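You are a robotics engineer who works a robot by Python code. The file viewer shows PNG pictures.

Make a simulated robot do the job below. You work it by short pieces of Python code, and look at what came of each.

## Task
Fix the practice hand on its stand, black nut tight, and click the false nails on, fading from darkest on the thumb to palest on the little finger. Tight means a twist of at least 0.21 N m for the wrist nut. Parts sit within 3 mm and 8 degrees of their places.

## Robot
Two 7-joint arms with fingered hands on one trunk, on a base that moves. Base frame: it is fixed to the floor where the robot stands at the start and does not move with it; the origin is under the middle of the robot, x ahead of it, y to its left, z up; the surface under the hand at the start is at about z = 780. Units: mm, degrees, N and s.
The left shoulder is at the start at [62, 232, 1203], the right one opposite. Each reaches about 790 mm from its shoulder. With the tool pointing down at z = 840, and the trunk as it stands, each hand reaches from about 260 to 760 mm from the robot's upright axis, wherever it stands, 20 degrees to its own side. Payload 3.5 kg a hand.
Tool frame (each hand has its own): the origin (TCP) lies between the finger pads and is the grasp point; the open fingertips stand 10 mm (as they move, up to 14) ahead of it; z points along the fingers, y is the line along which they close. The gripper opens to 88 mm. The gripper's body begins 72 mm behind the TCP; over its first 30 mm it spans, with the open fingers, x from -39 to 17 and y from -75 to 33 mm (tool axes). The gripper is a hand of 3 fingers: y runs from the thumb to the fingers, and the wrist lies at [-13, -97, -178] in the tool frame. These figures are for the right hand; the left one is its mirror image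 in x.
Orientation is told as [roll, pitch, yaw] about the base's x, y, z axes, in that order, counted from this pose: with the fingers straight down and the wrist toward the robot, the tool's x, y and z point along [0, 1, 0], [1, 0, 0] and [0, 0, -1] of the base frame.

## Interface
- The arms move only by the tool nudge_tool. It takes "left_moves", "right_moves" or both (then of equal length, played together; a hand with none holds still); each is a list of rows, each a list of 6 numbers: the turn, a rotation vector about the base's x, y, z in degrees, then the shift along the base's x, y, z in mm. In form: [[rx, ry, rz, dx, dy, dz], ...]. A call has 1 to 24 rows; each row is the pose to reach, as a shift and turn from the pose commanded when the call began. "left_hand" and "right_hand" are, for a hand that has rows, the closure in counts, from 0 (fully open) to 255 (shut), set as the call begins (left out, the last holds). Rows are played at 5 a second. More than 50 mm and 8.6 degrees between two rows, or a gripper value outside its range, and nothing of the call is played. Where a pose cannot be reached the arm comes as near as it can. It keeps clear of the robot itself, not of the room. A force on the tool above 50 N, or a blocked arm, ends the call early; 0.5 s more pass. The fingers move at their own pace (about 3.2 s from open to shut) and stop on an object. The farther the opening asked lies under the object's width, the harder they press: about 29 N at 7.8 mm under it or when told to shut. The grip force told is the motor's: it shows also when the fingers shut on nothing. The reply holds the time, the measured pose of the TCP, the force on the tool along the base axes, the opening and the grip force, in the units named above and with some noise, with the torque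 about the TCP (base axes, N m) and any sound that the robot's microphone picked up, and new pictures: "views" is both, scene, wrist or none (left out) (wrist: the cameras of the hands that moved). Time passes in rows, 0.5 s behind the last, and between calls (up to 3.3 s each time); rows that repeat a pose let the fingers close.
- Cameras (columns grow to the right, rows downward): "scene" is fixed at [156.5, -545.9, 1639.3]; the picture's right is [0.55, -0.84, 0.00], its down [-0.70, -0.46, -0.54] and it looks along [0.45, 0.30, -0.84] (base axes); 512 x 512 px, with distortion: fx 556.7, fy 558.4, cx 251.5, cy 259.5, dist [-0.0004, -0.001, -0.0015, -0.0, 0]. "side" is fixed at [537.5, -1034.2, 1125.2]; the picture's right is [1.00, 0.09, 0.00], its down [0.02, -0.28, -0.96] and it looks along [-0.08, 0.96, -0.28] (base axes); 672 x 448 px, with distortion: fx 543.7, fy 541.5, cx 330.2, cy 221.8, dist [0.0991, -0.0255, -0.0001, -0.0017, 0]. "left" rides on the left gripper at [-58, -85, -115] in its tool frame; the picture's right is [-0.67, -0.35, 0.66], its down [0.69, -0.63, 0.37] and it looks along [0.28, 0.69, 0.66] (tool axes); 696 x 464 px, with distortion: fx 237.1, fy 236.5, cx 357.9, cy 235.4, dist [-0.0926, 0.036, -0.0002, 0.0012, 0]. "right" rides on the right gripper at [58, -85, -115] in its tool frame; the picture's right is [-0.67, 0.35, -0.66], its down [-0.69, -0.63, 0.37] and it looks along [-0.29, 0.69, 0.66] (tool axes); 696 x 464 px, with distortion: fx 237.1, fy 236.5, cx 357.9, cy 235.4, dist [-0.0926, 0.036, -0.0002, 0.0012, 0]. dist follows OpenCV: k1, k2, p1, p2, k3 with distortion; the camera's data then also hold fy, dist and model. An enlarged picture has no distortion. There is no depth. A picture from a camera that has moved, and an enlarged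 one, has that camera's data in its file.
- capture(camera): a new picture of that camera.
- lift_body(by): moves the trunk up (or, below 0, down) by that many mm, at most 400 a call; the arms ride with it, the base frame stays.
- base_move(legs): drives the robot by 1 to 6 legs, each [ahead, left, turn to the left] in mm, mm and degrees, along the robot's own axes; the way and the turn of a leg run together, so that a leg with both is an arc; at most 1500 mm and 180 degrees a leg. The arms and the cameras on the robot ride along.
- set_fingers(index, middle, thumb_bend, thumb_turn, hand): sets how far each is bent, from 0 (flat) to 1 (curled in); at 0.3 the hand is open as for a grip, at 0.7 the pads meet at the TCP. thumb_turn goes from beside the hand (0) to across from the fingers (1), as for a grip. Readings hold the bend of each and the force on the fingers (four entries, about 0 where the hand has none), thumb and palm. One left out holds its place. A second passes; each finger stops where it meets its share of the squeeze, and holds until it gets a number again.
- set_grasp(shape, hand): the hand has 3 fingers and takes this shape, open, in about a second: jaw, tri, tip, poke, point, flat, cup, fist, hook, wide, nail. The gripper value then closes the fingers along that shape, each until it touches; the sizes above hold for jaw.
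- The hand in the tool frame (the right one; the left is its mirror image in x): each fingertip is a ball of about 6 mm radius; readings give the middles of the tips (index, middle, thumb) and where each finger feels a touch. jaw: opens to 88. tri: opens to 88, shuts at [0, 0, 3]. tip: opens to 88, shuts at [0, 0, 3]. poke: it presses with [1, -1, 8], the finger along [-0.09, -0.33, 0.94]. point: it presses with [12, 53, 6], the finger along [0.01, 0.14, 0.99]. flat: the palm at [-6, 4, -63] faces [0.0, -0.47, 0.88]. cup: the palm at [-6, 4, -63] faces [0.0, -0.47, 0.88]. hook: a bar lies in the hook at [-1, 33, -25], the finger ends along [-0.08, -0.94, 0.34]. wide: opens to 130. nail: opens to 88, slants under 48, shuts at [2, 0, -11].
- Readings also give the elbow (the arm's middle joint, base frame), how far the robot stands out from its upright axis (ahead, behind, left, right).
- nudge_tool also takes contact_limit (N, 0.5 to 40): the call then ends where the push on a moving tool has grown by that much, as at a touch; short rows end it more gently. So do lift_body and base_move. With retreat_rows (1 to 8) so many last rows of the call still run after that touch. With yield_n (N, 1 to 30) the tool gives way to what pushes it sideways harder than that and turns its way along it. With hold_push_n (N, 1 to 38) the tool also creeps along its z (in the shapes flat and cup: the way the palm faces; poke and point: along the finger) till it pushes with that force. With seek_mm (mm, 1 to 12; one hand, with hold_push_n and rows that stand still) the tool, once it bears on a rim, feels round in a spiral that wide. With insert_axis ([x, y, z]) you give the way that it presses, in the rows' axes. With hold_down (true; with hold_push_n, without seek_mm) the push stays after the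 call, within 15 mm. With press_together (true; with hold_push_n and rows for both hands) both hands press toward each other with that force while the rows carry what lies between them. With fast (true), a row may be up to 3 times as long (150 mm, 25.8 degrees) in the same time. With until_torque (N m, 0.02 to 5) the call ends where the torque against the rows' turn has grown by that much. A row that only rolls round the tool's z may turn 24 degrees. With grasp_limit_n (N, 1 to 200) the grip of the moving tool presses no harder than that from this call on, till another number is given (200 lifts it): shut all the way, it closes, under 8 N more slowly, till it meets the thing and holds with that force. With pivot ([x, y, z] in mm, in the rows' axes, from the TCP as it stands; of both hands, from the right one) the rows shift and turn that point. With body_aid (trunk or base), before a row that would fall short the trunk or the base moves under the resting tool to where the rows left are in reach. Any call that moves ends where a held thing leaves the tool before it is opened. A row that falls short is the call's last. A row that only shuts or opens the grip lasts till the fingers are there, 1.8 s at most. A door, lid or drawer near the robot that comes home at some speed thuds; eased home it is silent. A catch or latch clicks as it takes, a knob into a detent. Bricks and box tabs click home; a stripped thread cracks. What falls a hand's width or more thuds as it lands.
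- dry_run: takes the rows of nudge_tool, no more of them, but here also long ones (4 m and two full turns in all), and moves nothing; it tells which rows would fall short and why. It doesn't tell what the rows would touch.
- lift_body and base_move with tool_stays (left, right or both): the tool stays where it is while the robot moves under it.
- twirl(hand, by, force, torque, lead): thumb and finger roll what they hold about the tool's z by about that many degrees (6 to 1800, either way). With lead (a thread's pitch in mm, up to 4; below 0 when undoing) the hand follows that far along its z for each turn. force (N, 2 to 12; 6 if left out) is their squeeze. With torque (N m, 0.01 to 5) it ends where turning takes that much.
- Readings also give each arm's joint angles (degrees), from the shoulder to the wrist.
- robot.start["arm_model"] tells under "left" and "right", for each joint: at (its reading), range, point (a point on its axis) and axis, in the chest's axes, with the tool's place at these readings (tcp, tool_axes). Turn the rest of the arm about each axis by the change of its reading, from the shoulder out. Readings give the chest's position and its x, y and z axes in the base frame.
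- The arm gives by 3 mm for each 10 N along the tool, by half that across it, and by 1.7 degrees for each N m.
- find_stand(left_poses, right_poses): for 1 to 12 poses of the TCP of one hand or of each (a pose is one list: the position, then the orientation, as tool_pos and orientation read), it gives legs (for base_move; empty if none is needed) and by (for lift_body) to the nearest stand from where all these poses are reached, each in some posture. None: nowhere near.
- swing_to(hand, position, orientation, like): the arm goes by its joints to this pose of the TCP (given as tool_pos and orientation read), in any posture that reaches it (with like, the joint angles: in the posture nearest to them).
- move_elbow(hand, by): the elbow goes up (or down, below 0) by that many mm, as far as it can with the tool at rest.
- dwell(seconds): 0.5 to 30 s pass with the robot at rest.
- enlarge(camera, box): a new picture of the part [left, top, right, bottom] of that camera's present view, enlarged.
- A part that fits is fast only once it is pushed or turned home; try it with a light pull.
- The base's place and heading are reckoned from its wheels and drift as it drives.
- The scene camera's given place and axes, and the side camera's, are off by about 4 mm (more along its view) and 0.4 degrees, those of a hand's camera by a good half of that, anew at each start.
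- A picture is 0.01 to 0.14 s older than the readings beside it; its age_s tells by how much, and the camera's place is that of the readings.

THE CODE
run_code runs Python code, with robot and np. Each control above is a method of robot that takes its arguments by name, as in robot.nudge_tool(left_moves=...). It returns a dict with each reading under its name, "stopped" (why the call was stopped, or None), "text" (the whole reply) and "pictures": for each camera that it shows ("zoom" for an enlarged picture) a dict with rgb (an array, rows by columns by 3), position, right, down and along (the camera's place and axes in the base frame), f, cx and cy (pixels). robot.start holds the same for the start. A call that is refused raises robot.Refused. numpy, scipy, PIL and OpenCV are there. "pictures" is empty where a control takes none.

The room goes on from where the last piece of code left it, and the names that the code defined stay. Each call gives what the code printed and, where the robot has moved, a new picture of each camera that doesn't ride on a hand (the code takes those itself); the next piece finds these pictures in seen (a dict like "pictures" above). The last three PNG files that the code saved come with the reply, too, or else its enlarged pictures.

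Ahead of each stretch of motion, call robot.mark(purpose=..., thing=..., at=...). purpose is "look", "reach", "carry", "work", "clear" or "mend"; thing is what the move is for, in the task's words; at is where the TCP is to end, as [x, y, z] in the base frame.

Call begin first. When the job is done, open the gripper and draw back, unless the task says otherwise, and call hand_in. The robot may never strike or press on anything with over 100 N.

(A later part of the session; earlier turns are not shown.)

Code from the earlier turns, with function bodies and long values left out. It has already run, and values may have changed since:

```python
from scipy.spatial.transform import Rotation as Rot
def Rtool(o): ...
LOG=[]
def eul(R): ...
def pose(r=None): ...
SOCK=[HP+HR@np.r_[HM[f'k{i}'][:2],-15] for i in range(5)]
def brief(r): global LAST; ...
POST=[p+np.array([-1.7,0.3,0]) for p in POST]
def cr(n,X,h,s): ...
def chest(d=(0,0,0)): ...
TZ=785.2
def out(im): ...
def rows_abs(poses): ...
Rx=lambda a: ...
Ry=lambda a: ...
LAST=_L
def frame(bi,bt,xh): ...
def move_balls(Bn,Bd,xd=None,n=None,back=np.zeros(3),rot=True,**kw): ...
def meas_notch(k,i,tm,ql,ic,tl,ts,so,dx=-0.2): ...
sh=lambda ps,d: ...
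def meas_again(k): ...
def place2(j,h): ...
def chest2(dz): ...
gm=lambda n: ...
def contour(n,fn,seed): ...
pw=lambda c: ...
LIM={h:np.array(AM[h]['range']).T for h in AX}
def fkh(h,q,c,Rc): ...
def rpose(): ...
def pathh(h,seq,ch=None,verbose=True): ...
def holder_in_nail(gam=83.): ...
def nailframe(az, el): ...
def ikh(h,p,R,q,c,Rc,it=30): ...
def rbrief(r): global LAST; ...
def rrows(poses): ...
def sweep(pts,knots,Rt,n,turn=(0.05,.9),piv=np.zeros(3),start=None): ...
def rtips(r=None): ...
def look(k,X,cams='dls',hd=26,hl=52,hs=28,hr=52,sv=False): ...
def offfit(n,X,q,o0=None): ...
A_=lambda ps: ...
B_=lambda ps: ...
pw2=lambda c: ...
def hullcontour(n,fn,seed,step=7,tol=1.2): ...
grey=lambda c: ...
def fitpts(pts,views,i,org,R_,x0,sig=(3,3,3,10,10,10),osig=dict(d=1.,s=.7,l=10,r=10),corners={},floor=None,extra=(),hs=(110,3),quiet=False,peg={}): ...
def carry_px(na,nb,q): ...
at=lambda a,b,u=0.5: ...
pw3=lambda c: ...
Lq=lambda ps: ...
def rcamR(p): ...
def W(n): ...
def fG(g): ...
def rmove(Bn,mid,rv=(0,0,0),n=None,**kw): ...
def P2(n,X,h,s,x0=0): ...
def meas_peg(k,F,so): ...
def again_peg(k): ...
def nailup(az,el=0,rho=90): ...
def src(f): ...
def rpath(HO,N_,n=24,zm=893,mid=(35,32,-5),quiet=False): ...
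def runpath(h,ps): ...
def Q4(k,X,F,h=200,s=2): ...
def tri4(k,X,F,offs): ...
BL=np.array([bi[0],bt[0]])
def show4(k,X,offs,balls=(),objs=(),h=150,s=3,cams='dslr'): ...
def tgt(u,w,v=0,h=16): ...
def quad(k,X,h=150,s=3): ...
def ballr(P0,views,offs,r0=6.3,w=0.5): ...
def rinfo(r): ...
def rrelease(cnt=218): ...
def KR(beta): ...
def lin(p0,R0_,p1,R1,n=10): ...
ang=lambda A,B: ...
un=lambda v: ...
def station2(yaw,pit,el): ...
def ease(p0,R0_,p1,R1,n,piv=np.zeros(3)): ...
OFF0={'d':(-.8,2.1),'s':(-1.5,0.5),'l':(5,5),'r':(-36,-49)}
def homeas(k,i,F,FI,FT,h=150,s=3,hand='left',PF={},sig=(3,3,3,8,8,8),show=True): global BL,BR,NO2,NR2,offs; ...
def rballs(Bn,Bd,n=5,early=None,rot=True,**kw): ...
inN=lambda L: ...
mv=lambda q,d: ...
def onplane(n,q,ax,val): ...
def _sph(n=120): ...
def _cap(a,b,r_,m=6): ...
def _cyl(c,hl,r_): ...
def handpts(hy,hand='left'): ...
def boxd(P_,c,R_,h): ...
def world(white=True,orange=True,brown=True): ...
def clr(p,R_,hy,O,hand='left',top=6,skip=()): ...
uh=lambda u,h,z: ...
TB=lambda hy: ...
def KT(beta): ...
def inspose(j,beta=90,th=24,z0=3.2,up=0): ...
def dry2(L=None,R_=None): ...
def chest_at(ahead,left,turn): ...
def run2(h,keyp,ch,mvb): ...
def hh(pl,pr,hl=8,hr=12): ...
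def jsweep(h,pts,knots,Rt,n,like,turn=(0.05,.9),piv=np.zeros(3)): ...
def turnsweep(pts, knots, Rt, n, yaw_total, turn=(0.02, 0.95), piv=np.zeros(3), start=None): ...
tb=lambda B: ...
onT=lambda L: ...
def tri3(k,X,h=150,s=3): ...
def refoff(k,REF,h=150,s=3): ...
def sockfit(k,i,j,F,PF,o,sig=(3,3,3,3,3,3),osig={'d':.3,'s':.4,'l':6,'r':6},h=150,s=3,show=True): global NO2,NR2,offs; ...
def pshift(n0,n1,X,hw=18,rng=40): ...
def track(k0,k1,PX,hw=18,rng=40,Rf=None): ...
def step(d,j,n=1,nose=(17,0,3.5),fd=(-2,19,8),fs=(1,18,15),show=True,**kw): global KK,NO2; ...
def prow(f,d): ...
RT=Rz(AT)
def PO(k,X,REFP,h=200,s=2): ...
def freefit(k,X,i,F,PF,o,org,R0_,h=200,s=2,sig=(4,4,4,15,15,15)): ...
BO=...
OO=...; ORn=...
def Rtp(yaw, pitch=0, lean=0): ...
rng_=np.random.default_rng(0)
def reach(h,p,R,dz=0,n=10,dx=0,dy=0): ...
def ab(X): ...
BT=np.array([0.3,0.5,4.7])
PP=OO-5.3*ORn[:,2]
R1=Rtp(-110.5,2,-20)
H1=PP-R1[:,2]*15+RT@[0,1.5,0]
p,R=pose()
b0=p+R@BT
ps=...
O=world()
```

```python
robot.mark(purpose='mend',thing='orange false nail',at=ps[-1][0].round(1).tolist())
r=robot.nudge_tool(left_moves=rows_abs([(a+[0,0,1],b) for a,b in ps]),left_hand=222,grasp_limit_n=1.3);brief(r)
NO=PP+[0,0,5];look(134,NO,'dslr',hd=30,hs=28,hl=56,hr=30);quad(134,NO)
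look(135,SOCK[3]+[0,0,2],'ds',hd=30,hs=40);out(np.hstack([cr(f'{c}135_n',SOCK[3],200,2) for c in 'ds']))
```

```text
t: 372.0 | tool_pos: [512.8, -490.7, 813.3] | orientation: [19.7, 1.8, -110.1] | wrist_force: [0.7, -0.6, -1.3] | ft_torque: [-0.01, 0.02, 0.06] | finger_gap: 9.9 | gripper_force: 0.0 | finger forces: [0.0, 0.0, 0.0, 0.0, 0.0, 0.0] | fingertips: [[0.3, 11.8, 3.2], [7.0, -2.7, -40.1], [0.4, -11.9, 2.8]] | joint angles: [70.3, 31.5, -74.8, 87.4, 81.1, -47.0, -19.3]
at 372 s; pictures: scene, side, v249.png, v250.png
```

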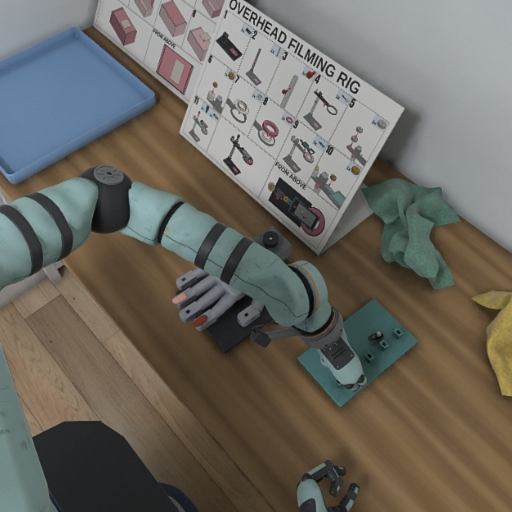

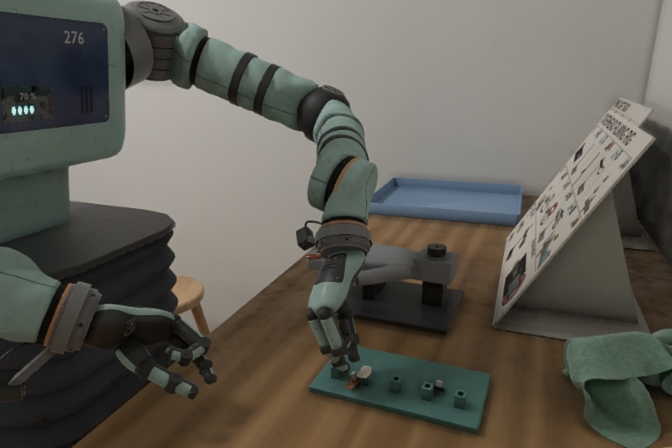

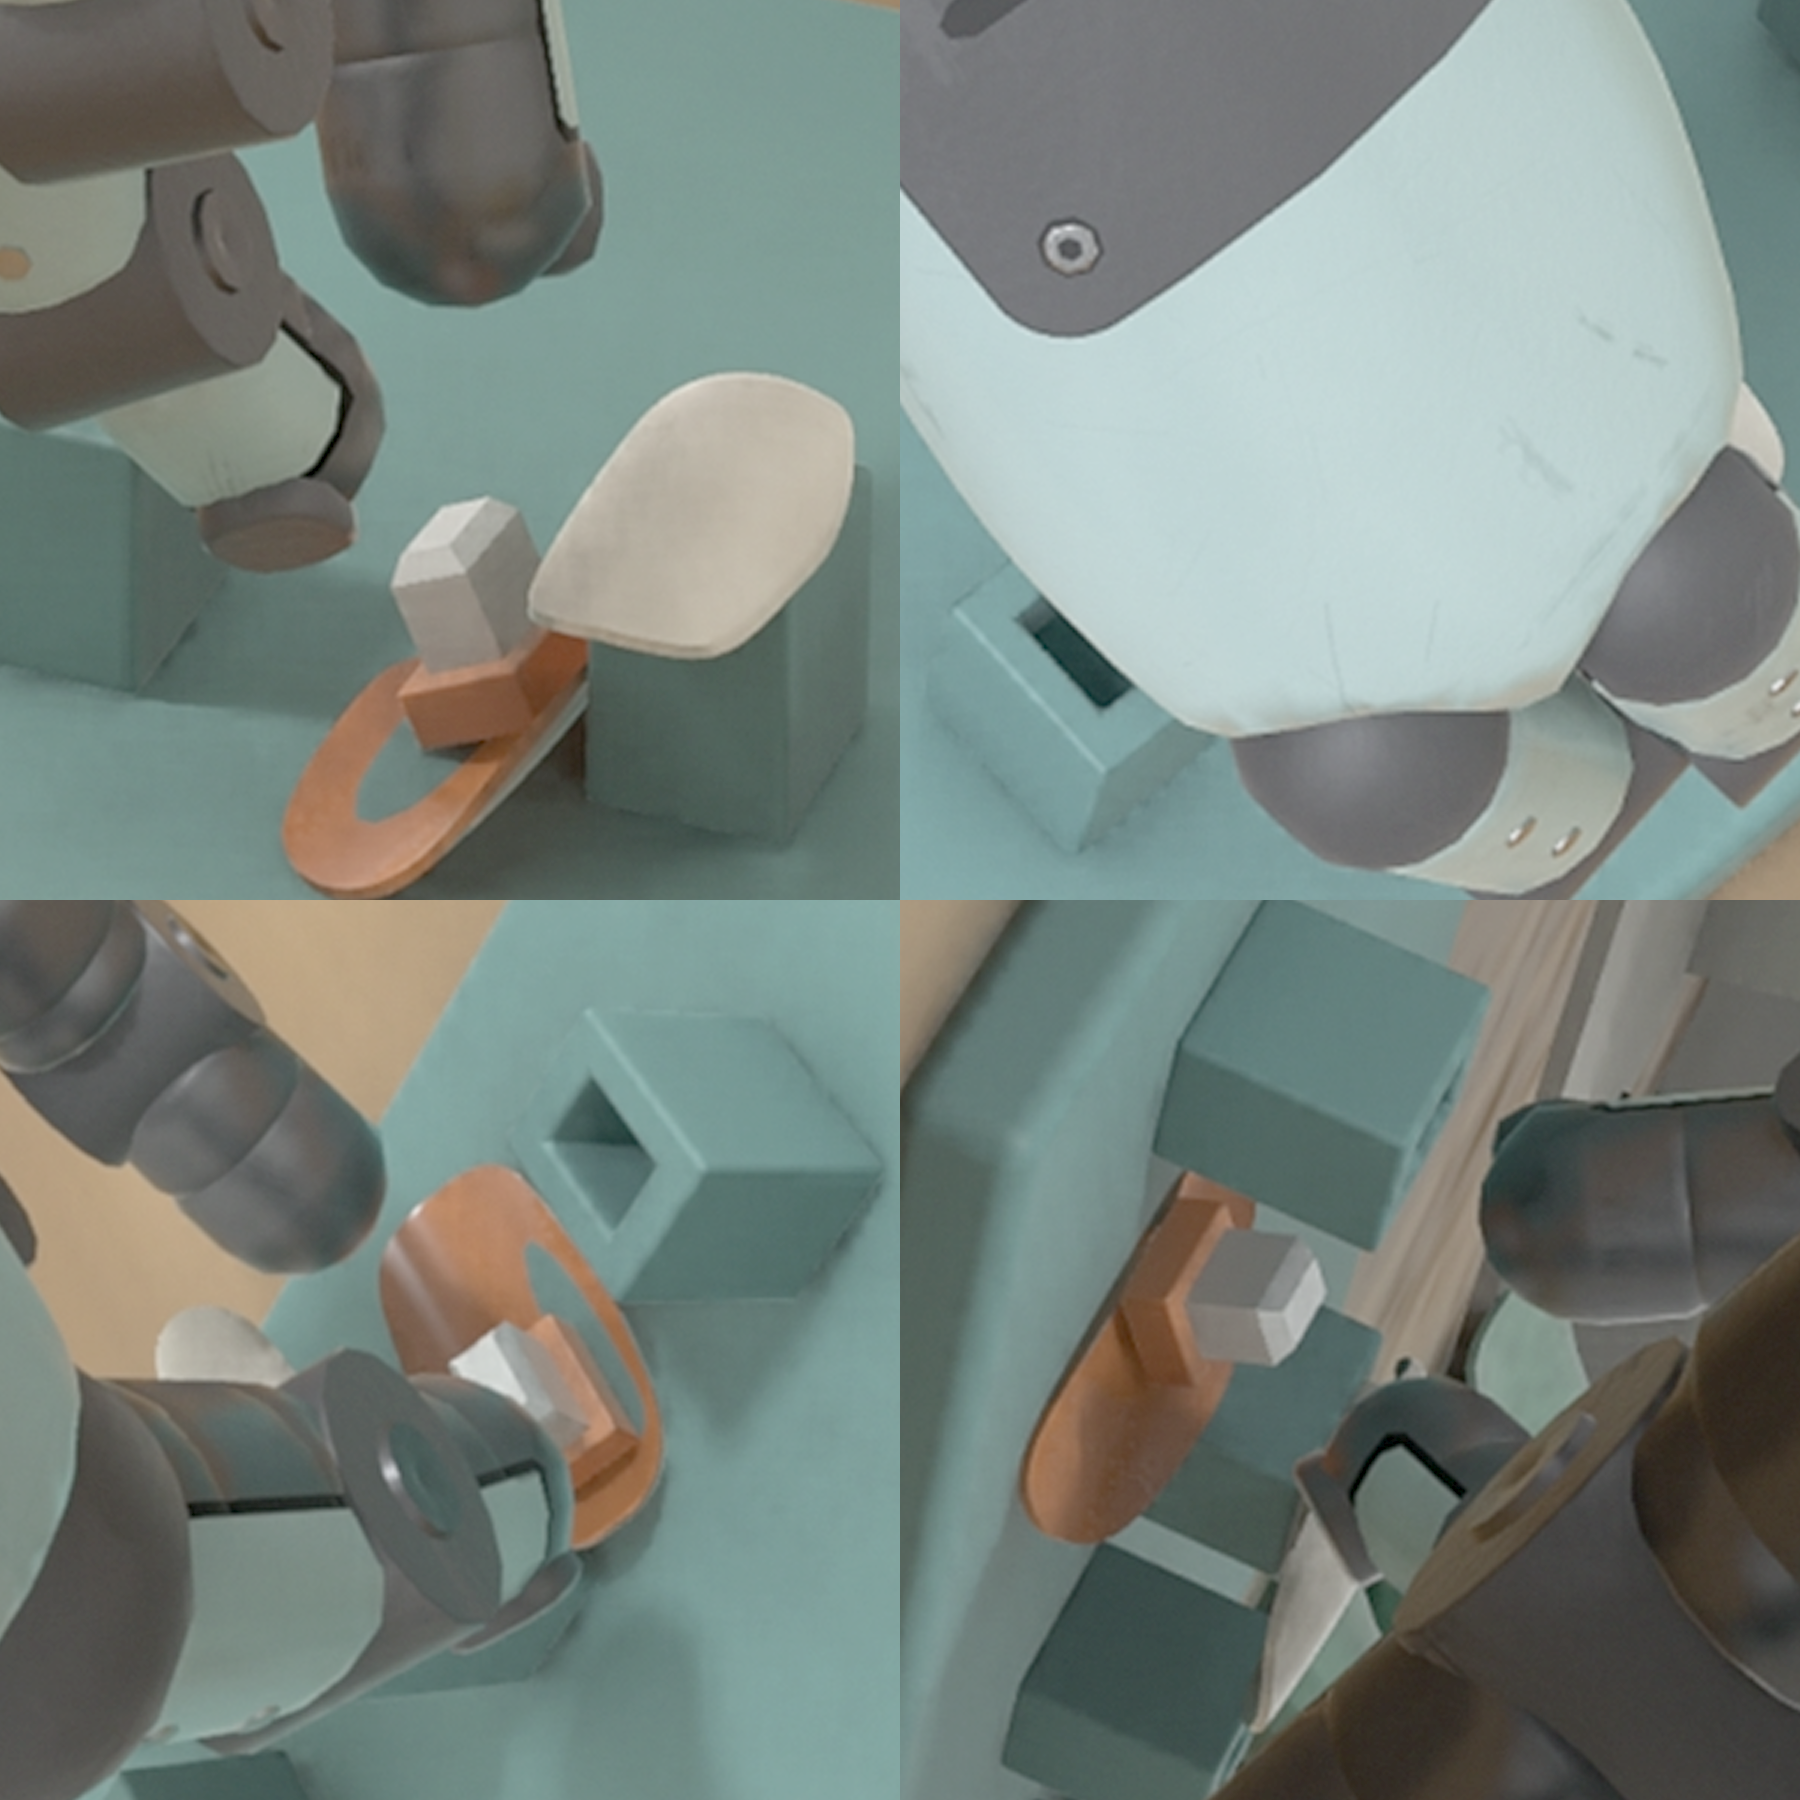

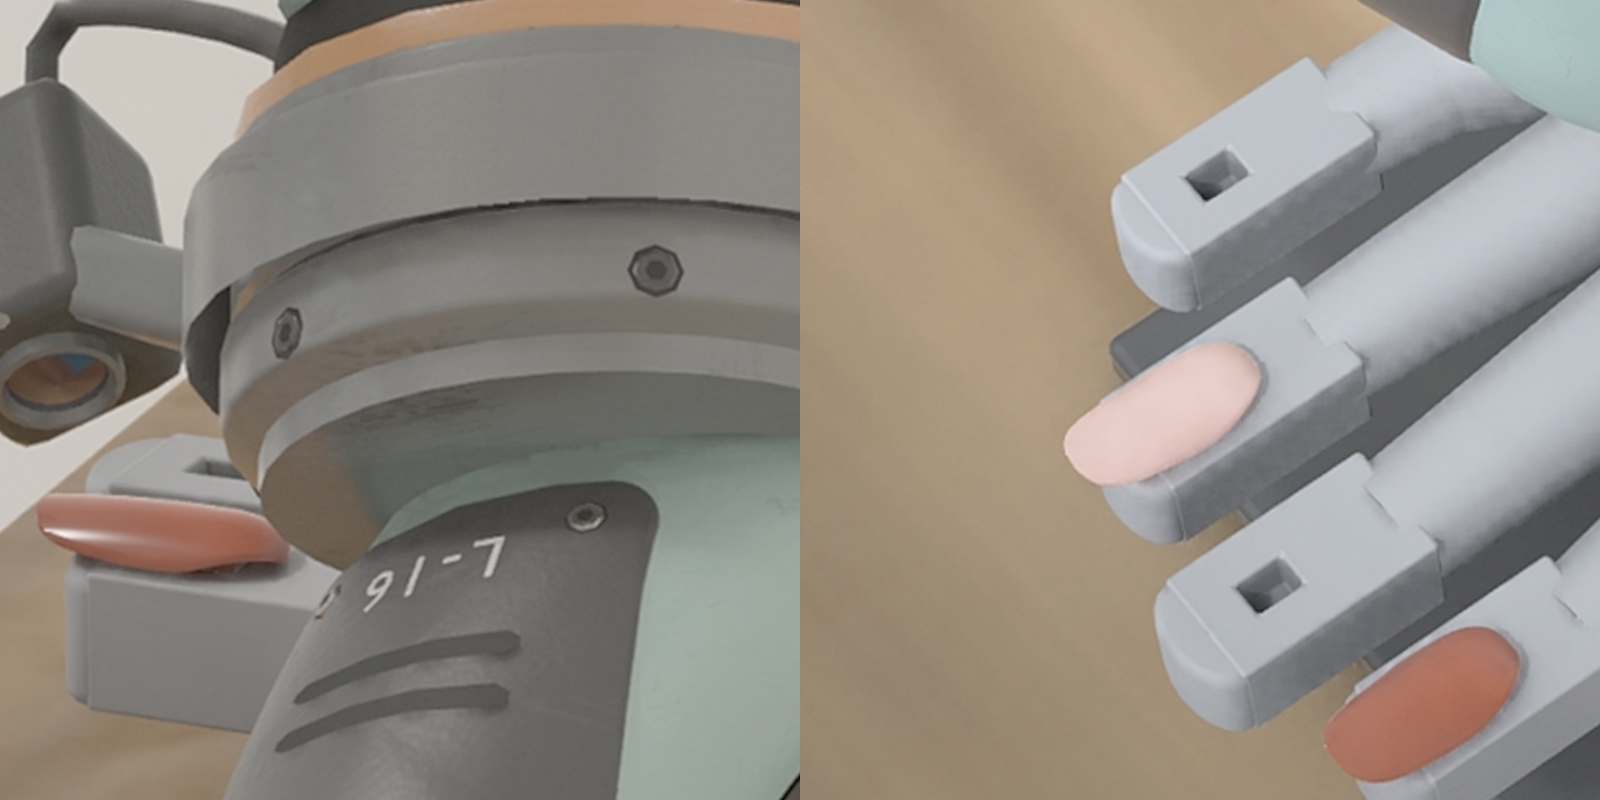

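```python
NO2=OO.copy();NR2=ORn.copy();OFF0.update({'d':(1.2,1.1),'s':(4.5,-.2),'l':(0,0),'r':(0,0)})
F={'d':[(282,835),(298,780),(335,718),(385,667),(290,865),(320,892),(430,868),(480,825),(560,740)],
'l':[(380,1285),(395,1235),(435,1190),(485,1165),(520,1177),(580,1250),(630,1335),(660,1420),(660,1475),(635,1520),(590,1547),(388,1325)],
'r':[(1020,1490),(1030,1435),(1070,1365),(1130,1270),(1175,1185),(1035,1528),(1075,1543),(1110,1532),(1160,1475),(1205,1415),(1255,1215)]}
PF={'d':[(391,585),(406,550),(445,503),(488,496),(518,512),(535,555),(415,650)],'l':[(449,1363),(502,1322),(525,1332)],'r':[(1297,1233),(1322,1268),(1326,1298),(1295,1345),(1272,1366),(1215,1361),(1240,1230)]}
FI={'l':[(385,1175),(378,1215),(350,1252),(305,1273),(255,1268),(372,1128)],'d':[(384,420),(372,365),(345,318),(372,468)],'r':[(1330,1438),(1360,1397),(1415,1378),(1470,1388)]}
FT={'l':[(415,1377),(465,1380),(515,1400),(555,1440)],'d':[(328,205),(350,255),(395,292),(460,307),(520,290)],'r':[(1481,1215),(1490,1258),(1520,1298),(1570,1322),(1486,1180)]}
homeas(134,0,F,FI,FT,PF=PF,sig=(.5,.5,.3,3,3,3));print(NO2,Rot.from_matrix(NR2).as_euler('xyz',degrees=True),ab(BL))
```

```text
nail [-0.07  0.09 -0.06 -0.57  0.63 -0.46] peg tip [-0.14  0.03 -6.06] cost 22.5 {'d134_n': [0.9, 1.1], 'l134_n': [-8.7, 10.4], 'r134_n': [6.9, -3.1]}
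(np.float64(5.78), np.float64(0.33)) (np.float64(6.45), np.float64(0.31)) 
balls in nail [[ 11.03  -0.41 -18.61]
 [-12.07  -0.73 -18.94]] 
read [[ 11.17  -2.86 -18.12]
 [-12.53  -2.78 -18.51]]
balls in tool [[ -1.78  11.64   5.39]
 [ -1.28 -11.46   5.02]]
nail in left tool [-0.76  0.61 23.97] [-125.76 -124.62    4.49]
nail in right tool [-23.37 125.79 112.58] [ 118.5    13.66 -124.37]
[ 519.35 -491.92  789.23] [-156.11    2.2  -110.78] [[ 14.2   12.57  20.78]
 [ 15.54 -10.46  22.1 ]]
at 372 s; pictures: v251.png
```

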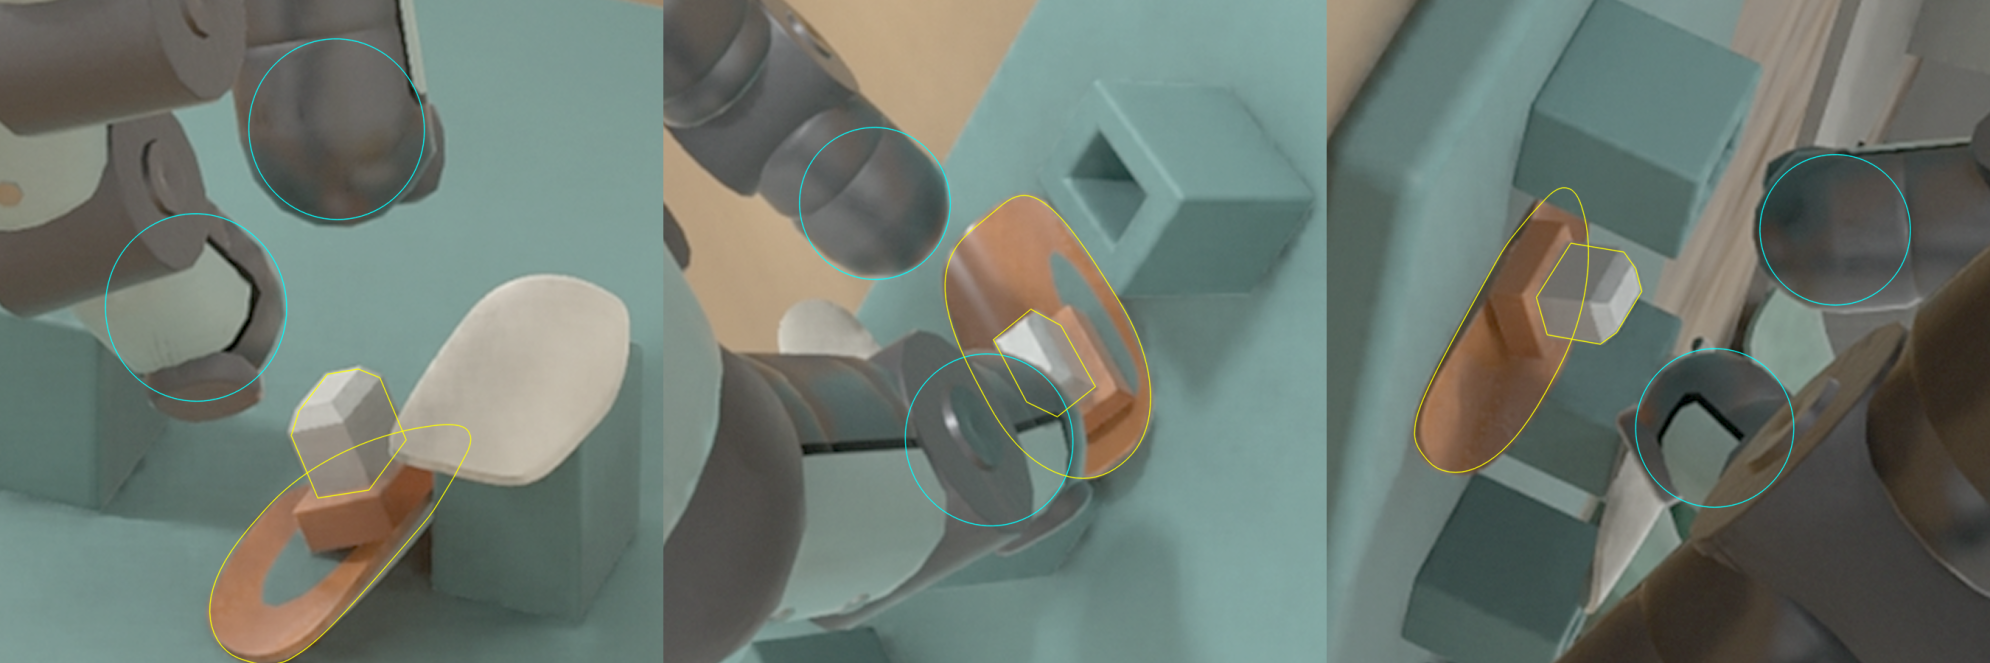

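```python
def lmove(d,n=4,rv=(0,0,0),**kw):
    d=np.array(d,float);t=np.arange(1,n+1)/n;e=0.4*t+0.6*(3*t*t-2*t**3);R=pose()[1];b=R@BT;rv=np.array(rv,float)
    r=robot.nudge_tool(left_moves=[np.r_[rv*a,d*a+b-Rot.from_rotvec(np.radians(rv*a)).apply(b)].round(3).tolist() for a in e],**kw);brief(r);return r
d=NR2@[0.2,0.55,13.3];p,R=pose()
robot.mark(purpose='mend',thing='orange false nail',at=(p+d).round(1).tolist())
lmove(d,4);NO=PP.copy()
look(136,NO,'dslr',hd=30,hs=28,hl=56,hr=30);quad(136,NO)
```

```text
t: 373.0 | tool_pos: [518.6, -492.5, 802.1] | orientation: [19.6, 1.8, -110.1] | wrist_force: [-0.5, -0.2, 0.2] | ft_torque: [0.0, -0.02, 0.01] | finger_gap: 9.9 | gripper_force: 0.0 | finger forces: [0.1, 0.1, 0.0, 0.0, 0.1, 0.1] | fingertips: [[0.3, 11.8, 3.2], [7.0, -2.7, -40.1], [0.4, -11.9, 2.8]] | joint angles: [69.5, 30.2, -74.9, 84.4, 82.0, -45.8, -22.5]
at 373 s; pictures: scene, side, v252.png
```

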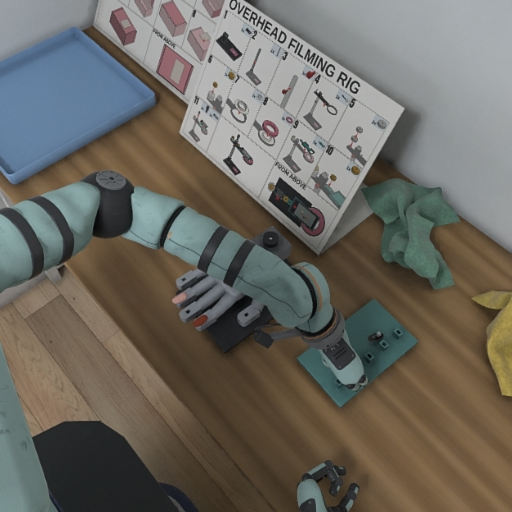

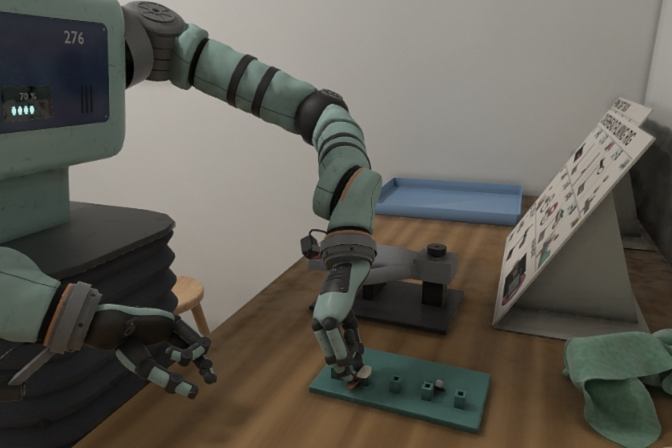

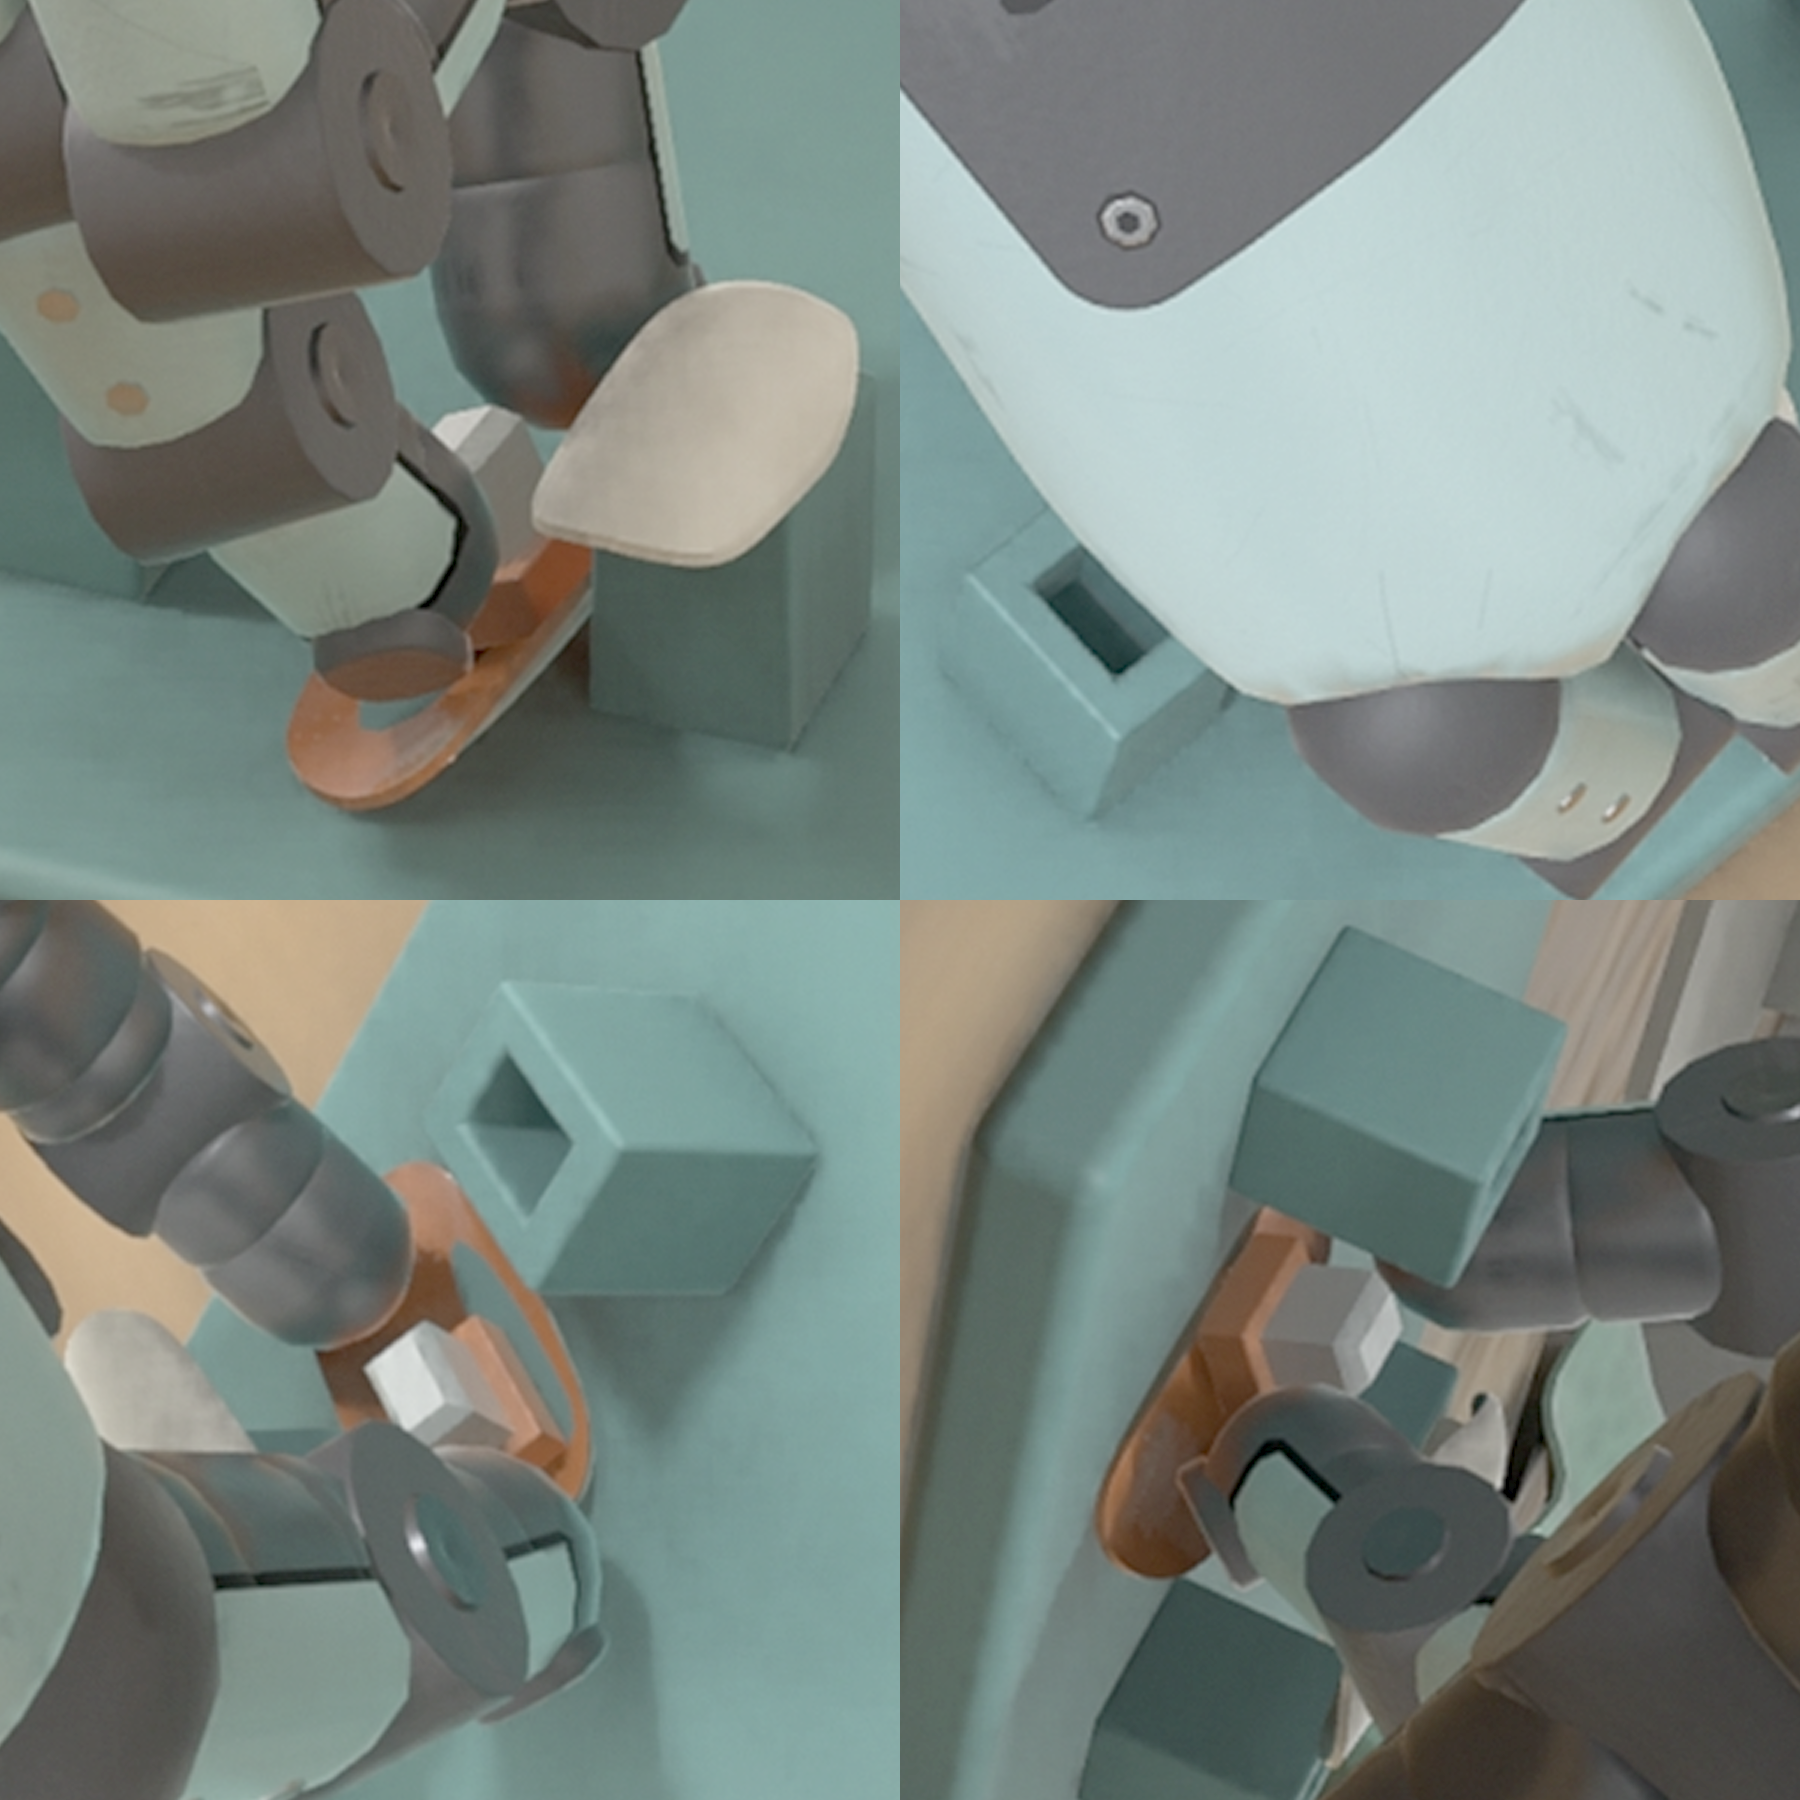

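```python
def sh(L,d): return [(a+d[0],b+d[1]) for a,b in L]
F={'d':sh([(282,835),(298,780),(290,865),(320,892),(430,868),(480,825),(560,740)],(5,-92))+[(365,810)],
'l':[(415,1161),(450,1175),(510,1250),(560,1335),(590,1420),(588,1480),(388,1180),(322,1370),(340,1420)],
'r':[(1096,1525),(1106,1470),(1146,1400),(1206,1305),(1251,1220),(1111,1563),(1151,1578),(1186,1567),(1331,1245)]}
PF={'d':[(450,411),(493,404),(523,420),(540,463)],'l':[(364,1367),(428,1321),(447,1333),(385,1410)],'r':[(1372,1268),(1397,1303),(1401,1333),(1370,1380),(1315,1265)]}
FI={'l':[(413,1248),(405,1288),(377,1325),(332,1346),(282,1341),(399,1200)],'d':[(499,550),(487,495),(460,448),(487,598)],'r':[(1211,1445),(1241,1404),(1296,1385),(1351,1395)]}
FT={'l':[(442,1449),(492,1452),(542,1472),(582,1512)],'d':[(438,328),(460,378),(505,413),(560,430)],'r':[(1378,1265),(1410,1305),(1455,1328)]}
homeas(136,0,F,FI,FT,PF=PF,sig=(.3,.3,.2,2,2,2));print(NO2,Rot.from_matrix(NR2).as_euler('xyz',degrees=True),ab(BL))
```

```text
nail [ 0.01 -0.16 -0.03 -0.31 -0.25  0.01] peg tip [ 0.04 -0.19 -6.03] cost 16.5 {'d136_n': [1.5, 0.9], 'l136_n': [-13.1, 10.2], 'r136_n': [6.5, -3.8]}
(np.float64(5.77), np.float64(0.36)) (np.float64(6.43), np.float64(0.25)) 
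balls in nail [[ 10.88  -1.06  -6.14]
 [-12.24  -1.31  -6.39]] 
read [[ 12.06  -4.46  -5.23]
 [-11.64  -4.33  -5.5 ]]
balls in tool [[ -2.73  10.59   5.01]
 [ -2.26 -12.53   4.62]]
nail in left tool [-3.26 -0.34 11.15] [-126.11 -124.77    4.61]
nail in right tool [-23.51 125.78 112.64] [ 118.05   13.94 -124.43]
[ 519.46 -491.98  789.33] [-156.41    2.43 -110.69] [[ 20.05  12.33   9.72]
 [ 21.32 -10.72  11.02]]
at 373 s; pictures: v253.png
```

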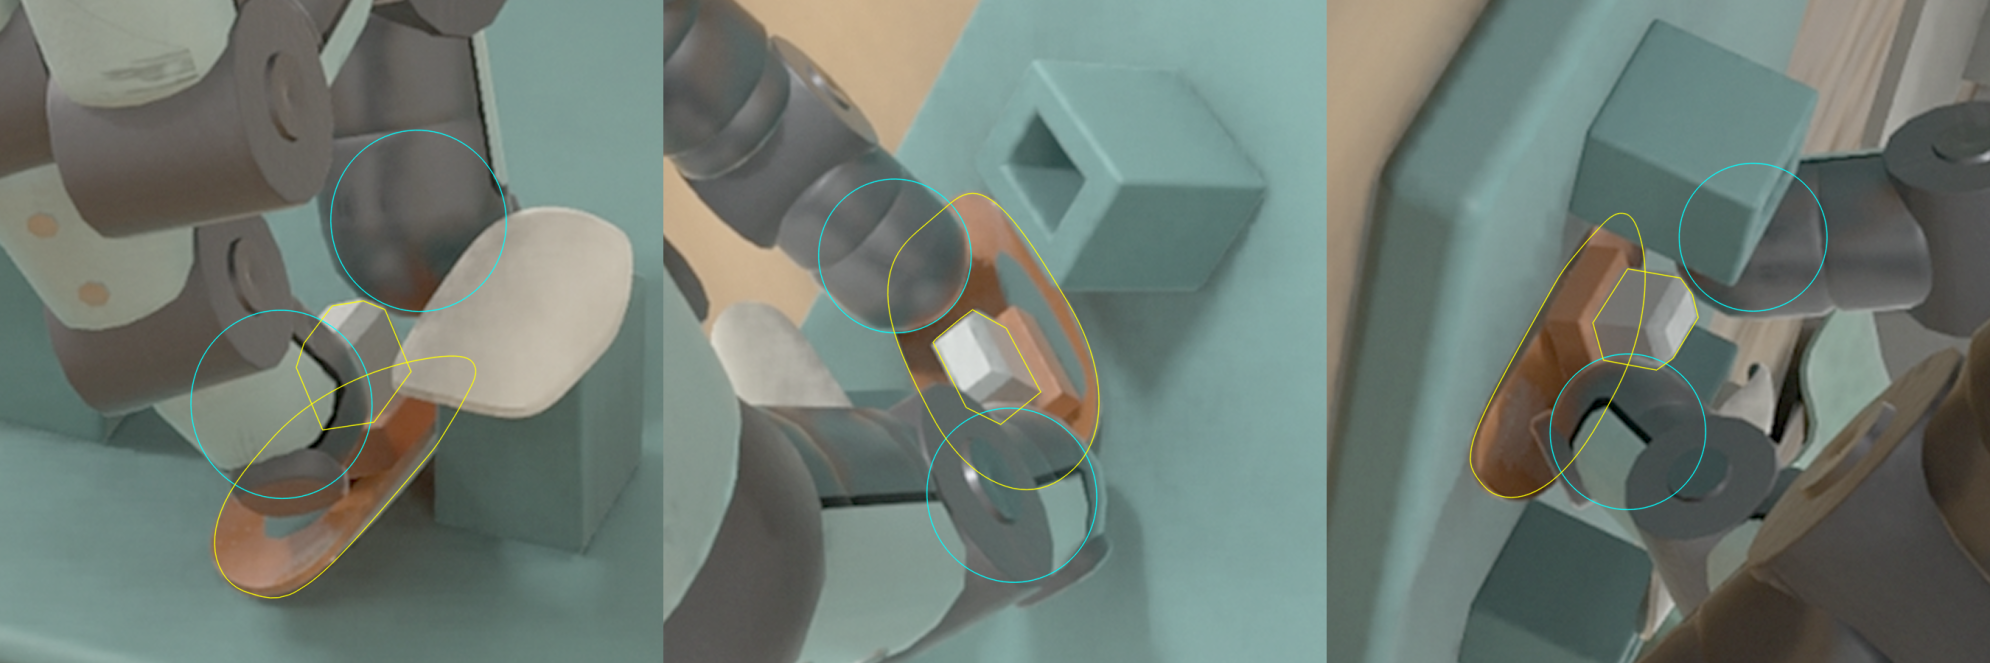

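```python
d=NR2@[0.3,0.9,1.2];lmove(d,1)
look(137,NO,'dslr',hd=30,hs=28,hl=56,hr=30)
x_=track(136,137,{'d':BL[0]+NR2@[10,-5,-12],'r':BL[0]+NR2@[7,5,-12]},Rf=NR2);BL=BL+x_;print((BL-NO2)@NR2)
out(np.hstack([cr(f'{c}137_n',NO,110,3) for c in 'dlr']))
```

```text
t: 373.4 | tool_pos: [518.7, -492.6, 802.0] | orientation: [19.7, 1.8, -110.1] | wrist_force: [0.3, -0.7, 0.5] | ft_torque: [-0.02, -0.02, 0.01] | finger_gap: 10.0 | gripper_force: 0.1 | finger forces: [0.9, 0.0, 0.0, 0.0, 0.0, 0.0] | fingertips: [[-0.3, 11.3, 2.8], [7.0, -2.7, -40.1], [0.4, -11.9, 2.8]] | touch: [[-3.4, 13.5, 9.8], -, -] | joint angles: [69.5, 30.2, -74.9, 84.3, 82.0, -45.8, -22.5]
[('d', [1.0, 0.8], 0.99), ('r', [-0.9, -0.0], 0.9)] shift [-0.04 -0.07  0.17] res 0.12
[[ 10.84  -1.14  -5.97]
 [-12.28  -1.38  -6.22]]
at 373 s; pictures: scene, side, v254.png
```

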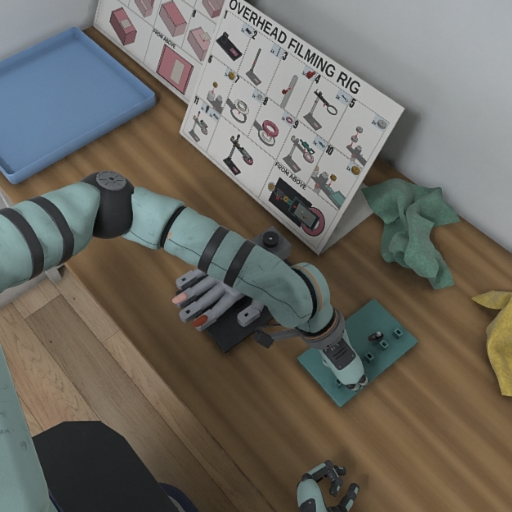

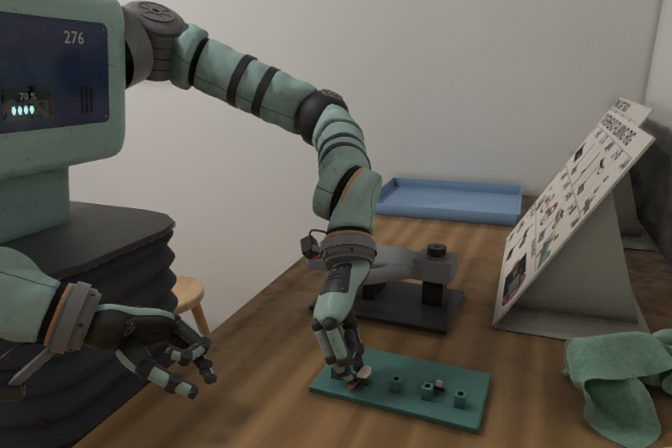

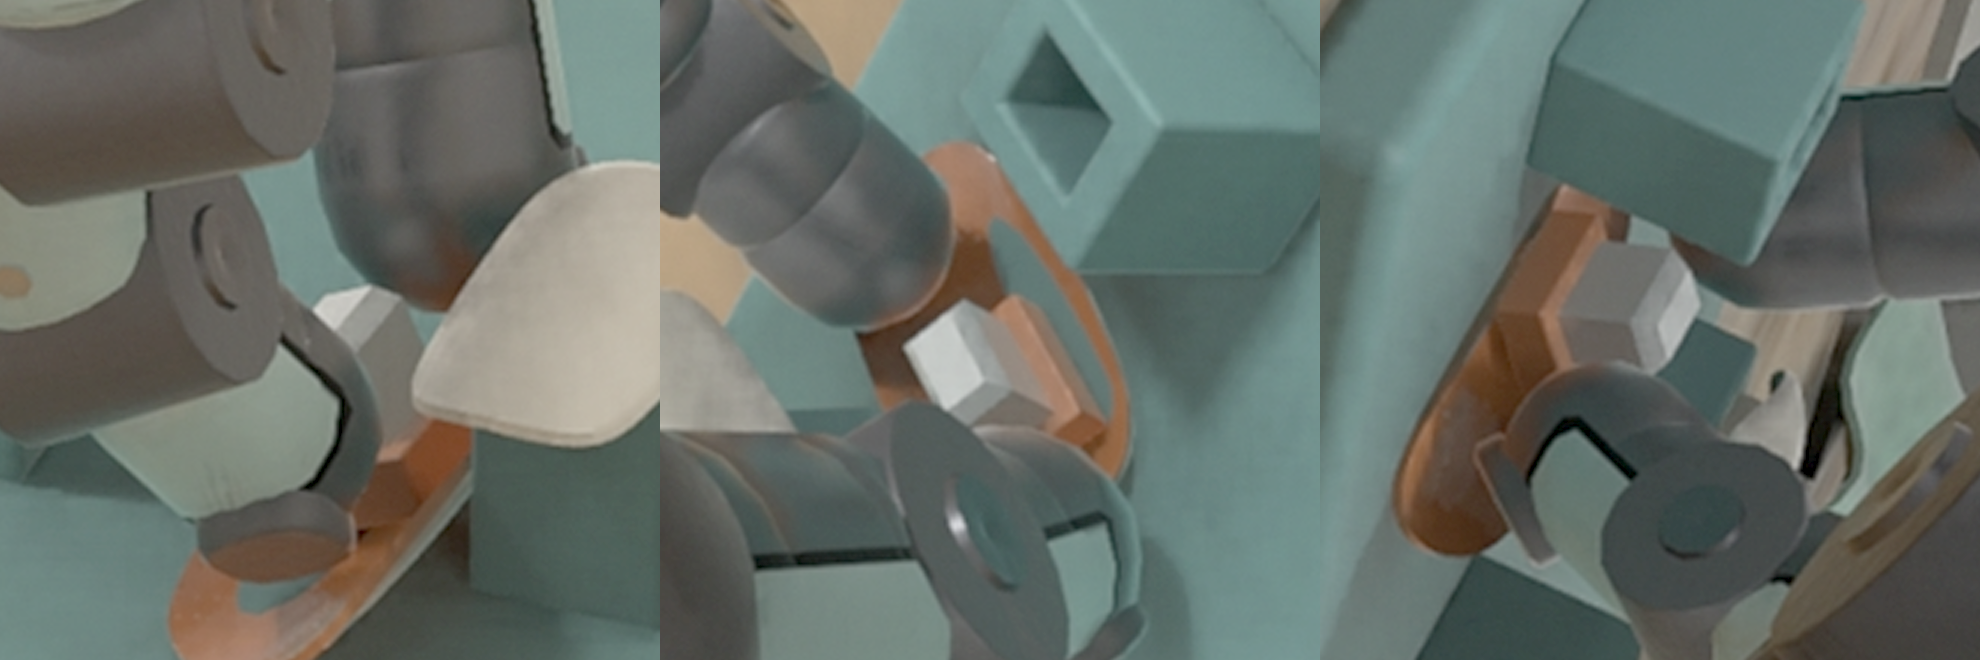

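```python
d=NR2@[0.2,0.2,-0.7];lmove(d,1,left_hand=255,grasp_limit_n=1.1)
look(138,NO,'dslr',hd=30,hs=28,hl=56,hr=30)
out(np.hstack([cr(f'{c}138_n',NO,110,3) for c in 'dlr']))
```

```text
t: 374.2 | tool_pos: [517.2, -493.9, 800.9] | orientation: [19.7, 1.8, -110.1] | wrist_force: [-0.8, 0.6, 2.1] | ft_torque: [-0.03, 0.03, 0.01] | finger_gap: 0.2 | gripper_force: 1.3 | finger forces: [2.6, 0.0, 0.1, 0.0, 2.2, 0.0] | fingertips: [[-1.0, 7.2, 4.1], [7.0, -2.7, -40.1], [-0.2, -7.8, 2.8]] | touch: [[-2.1, 5.6, 7.4], -, [0.3, -3.9, 4.6]] | joint angles: [69.5, 30.1, -74.9, 84.3, 81.8, -45.8, -22.3]
at 374 s; pictures: scene, side, v255.png
```

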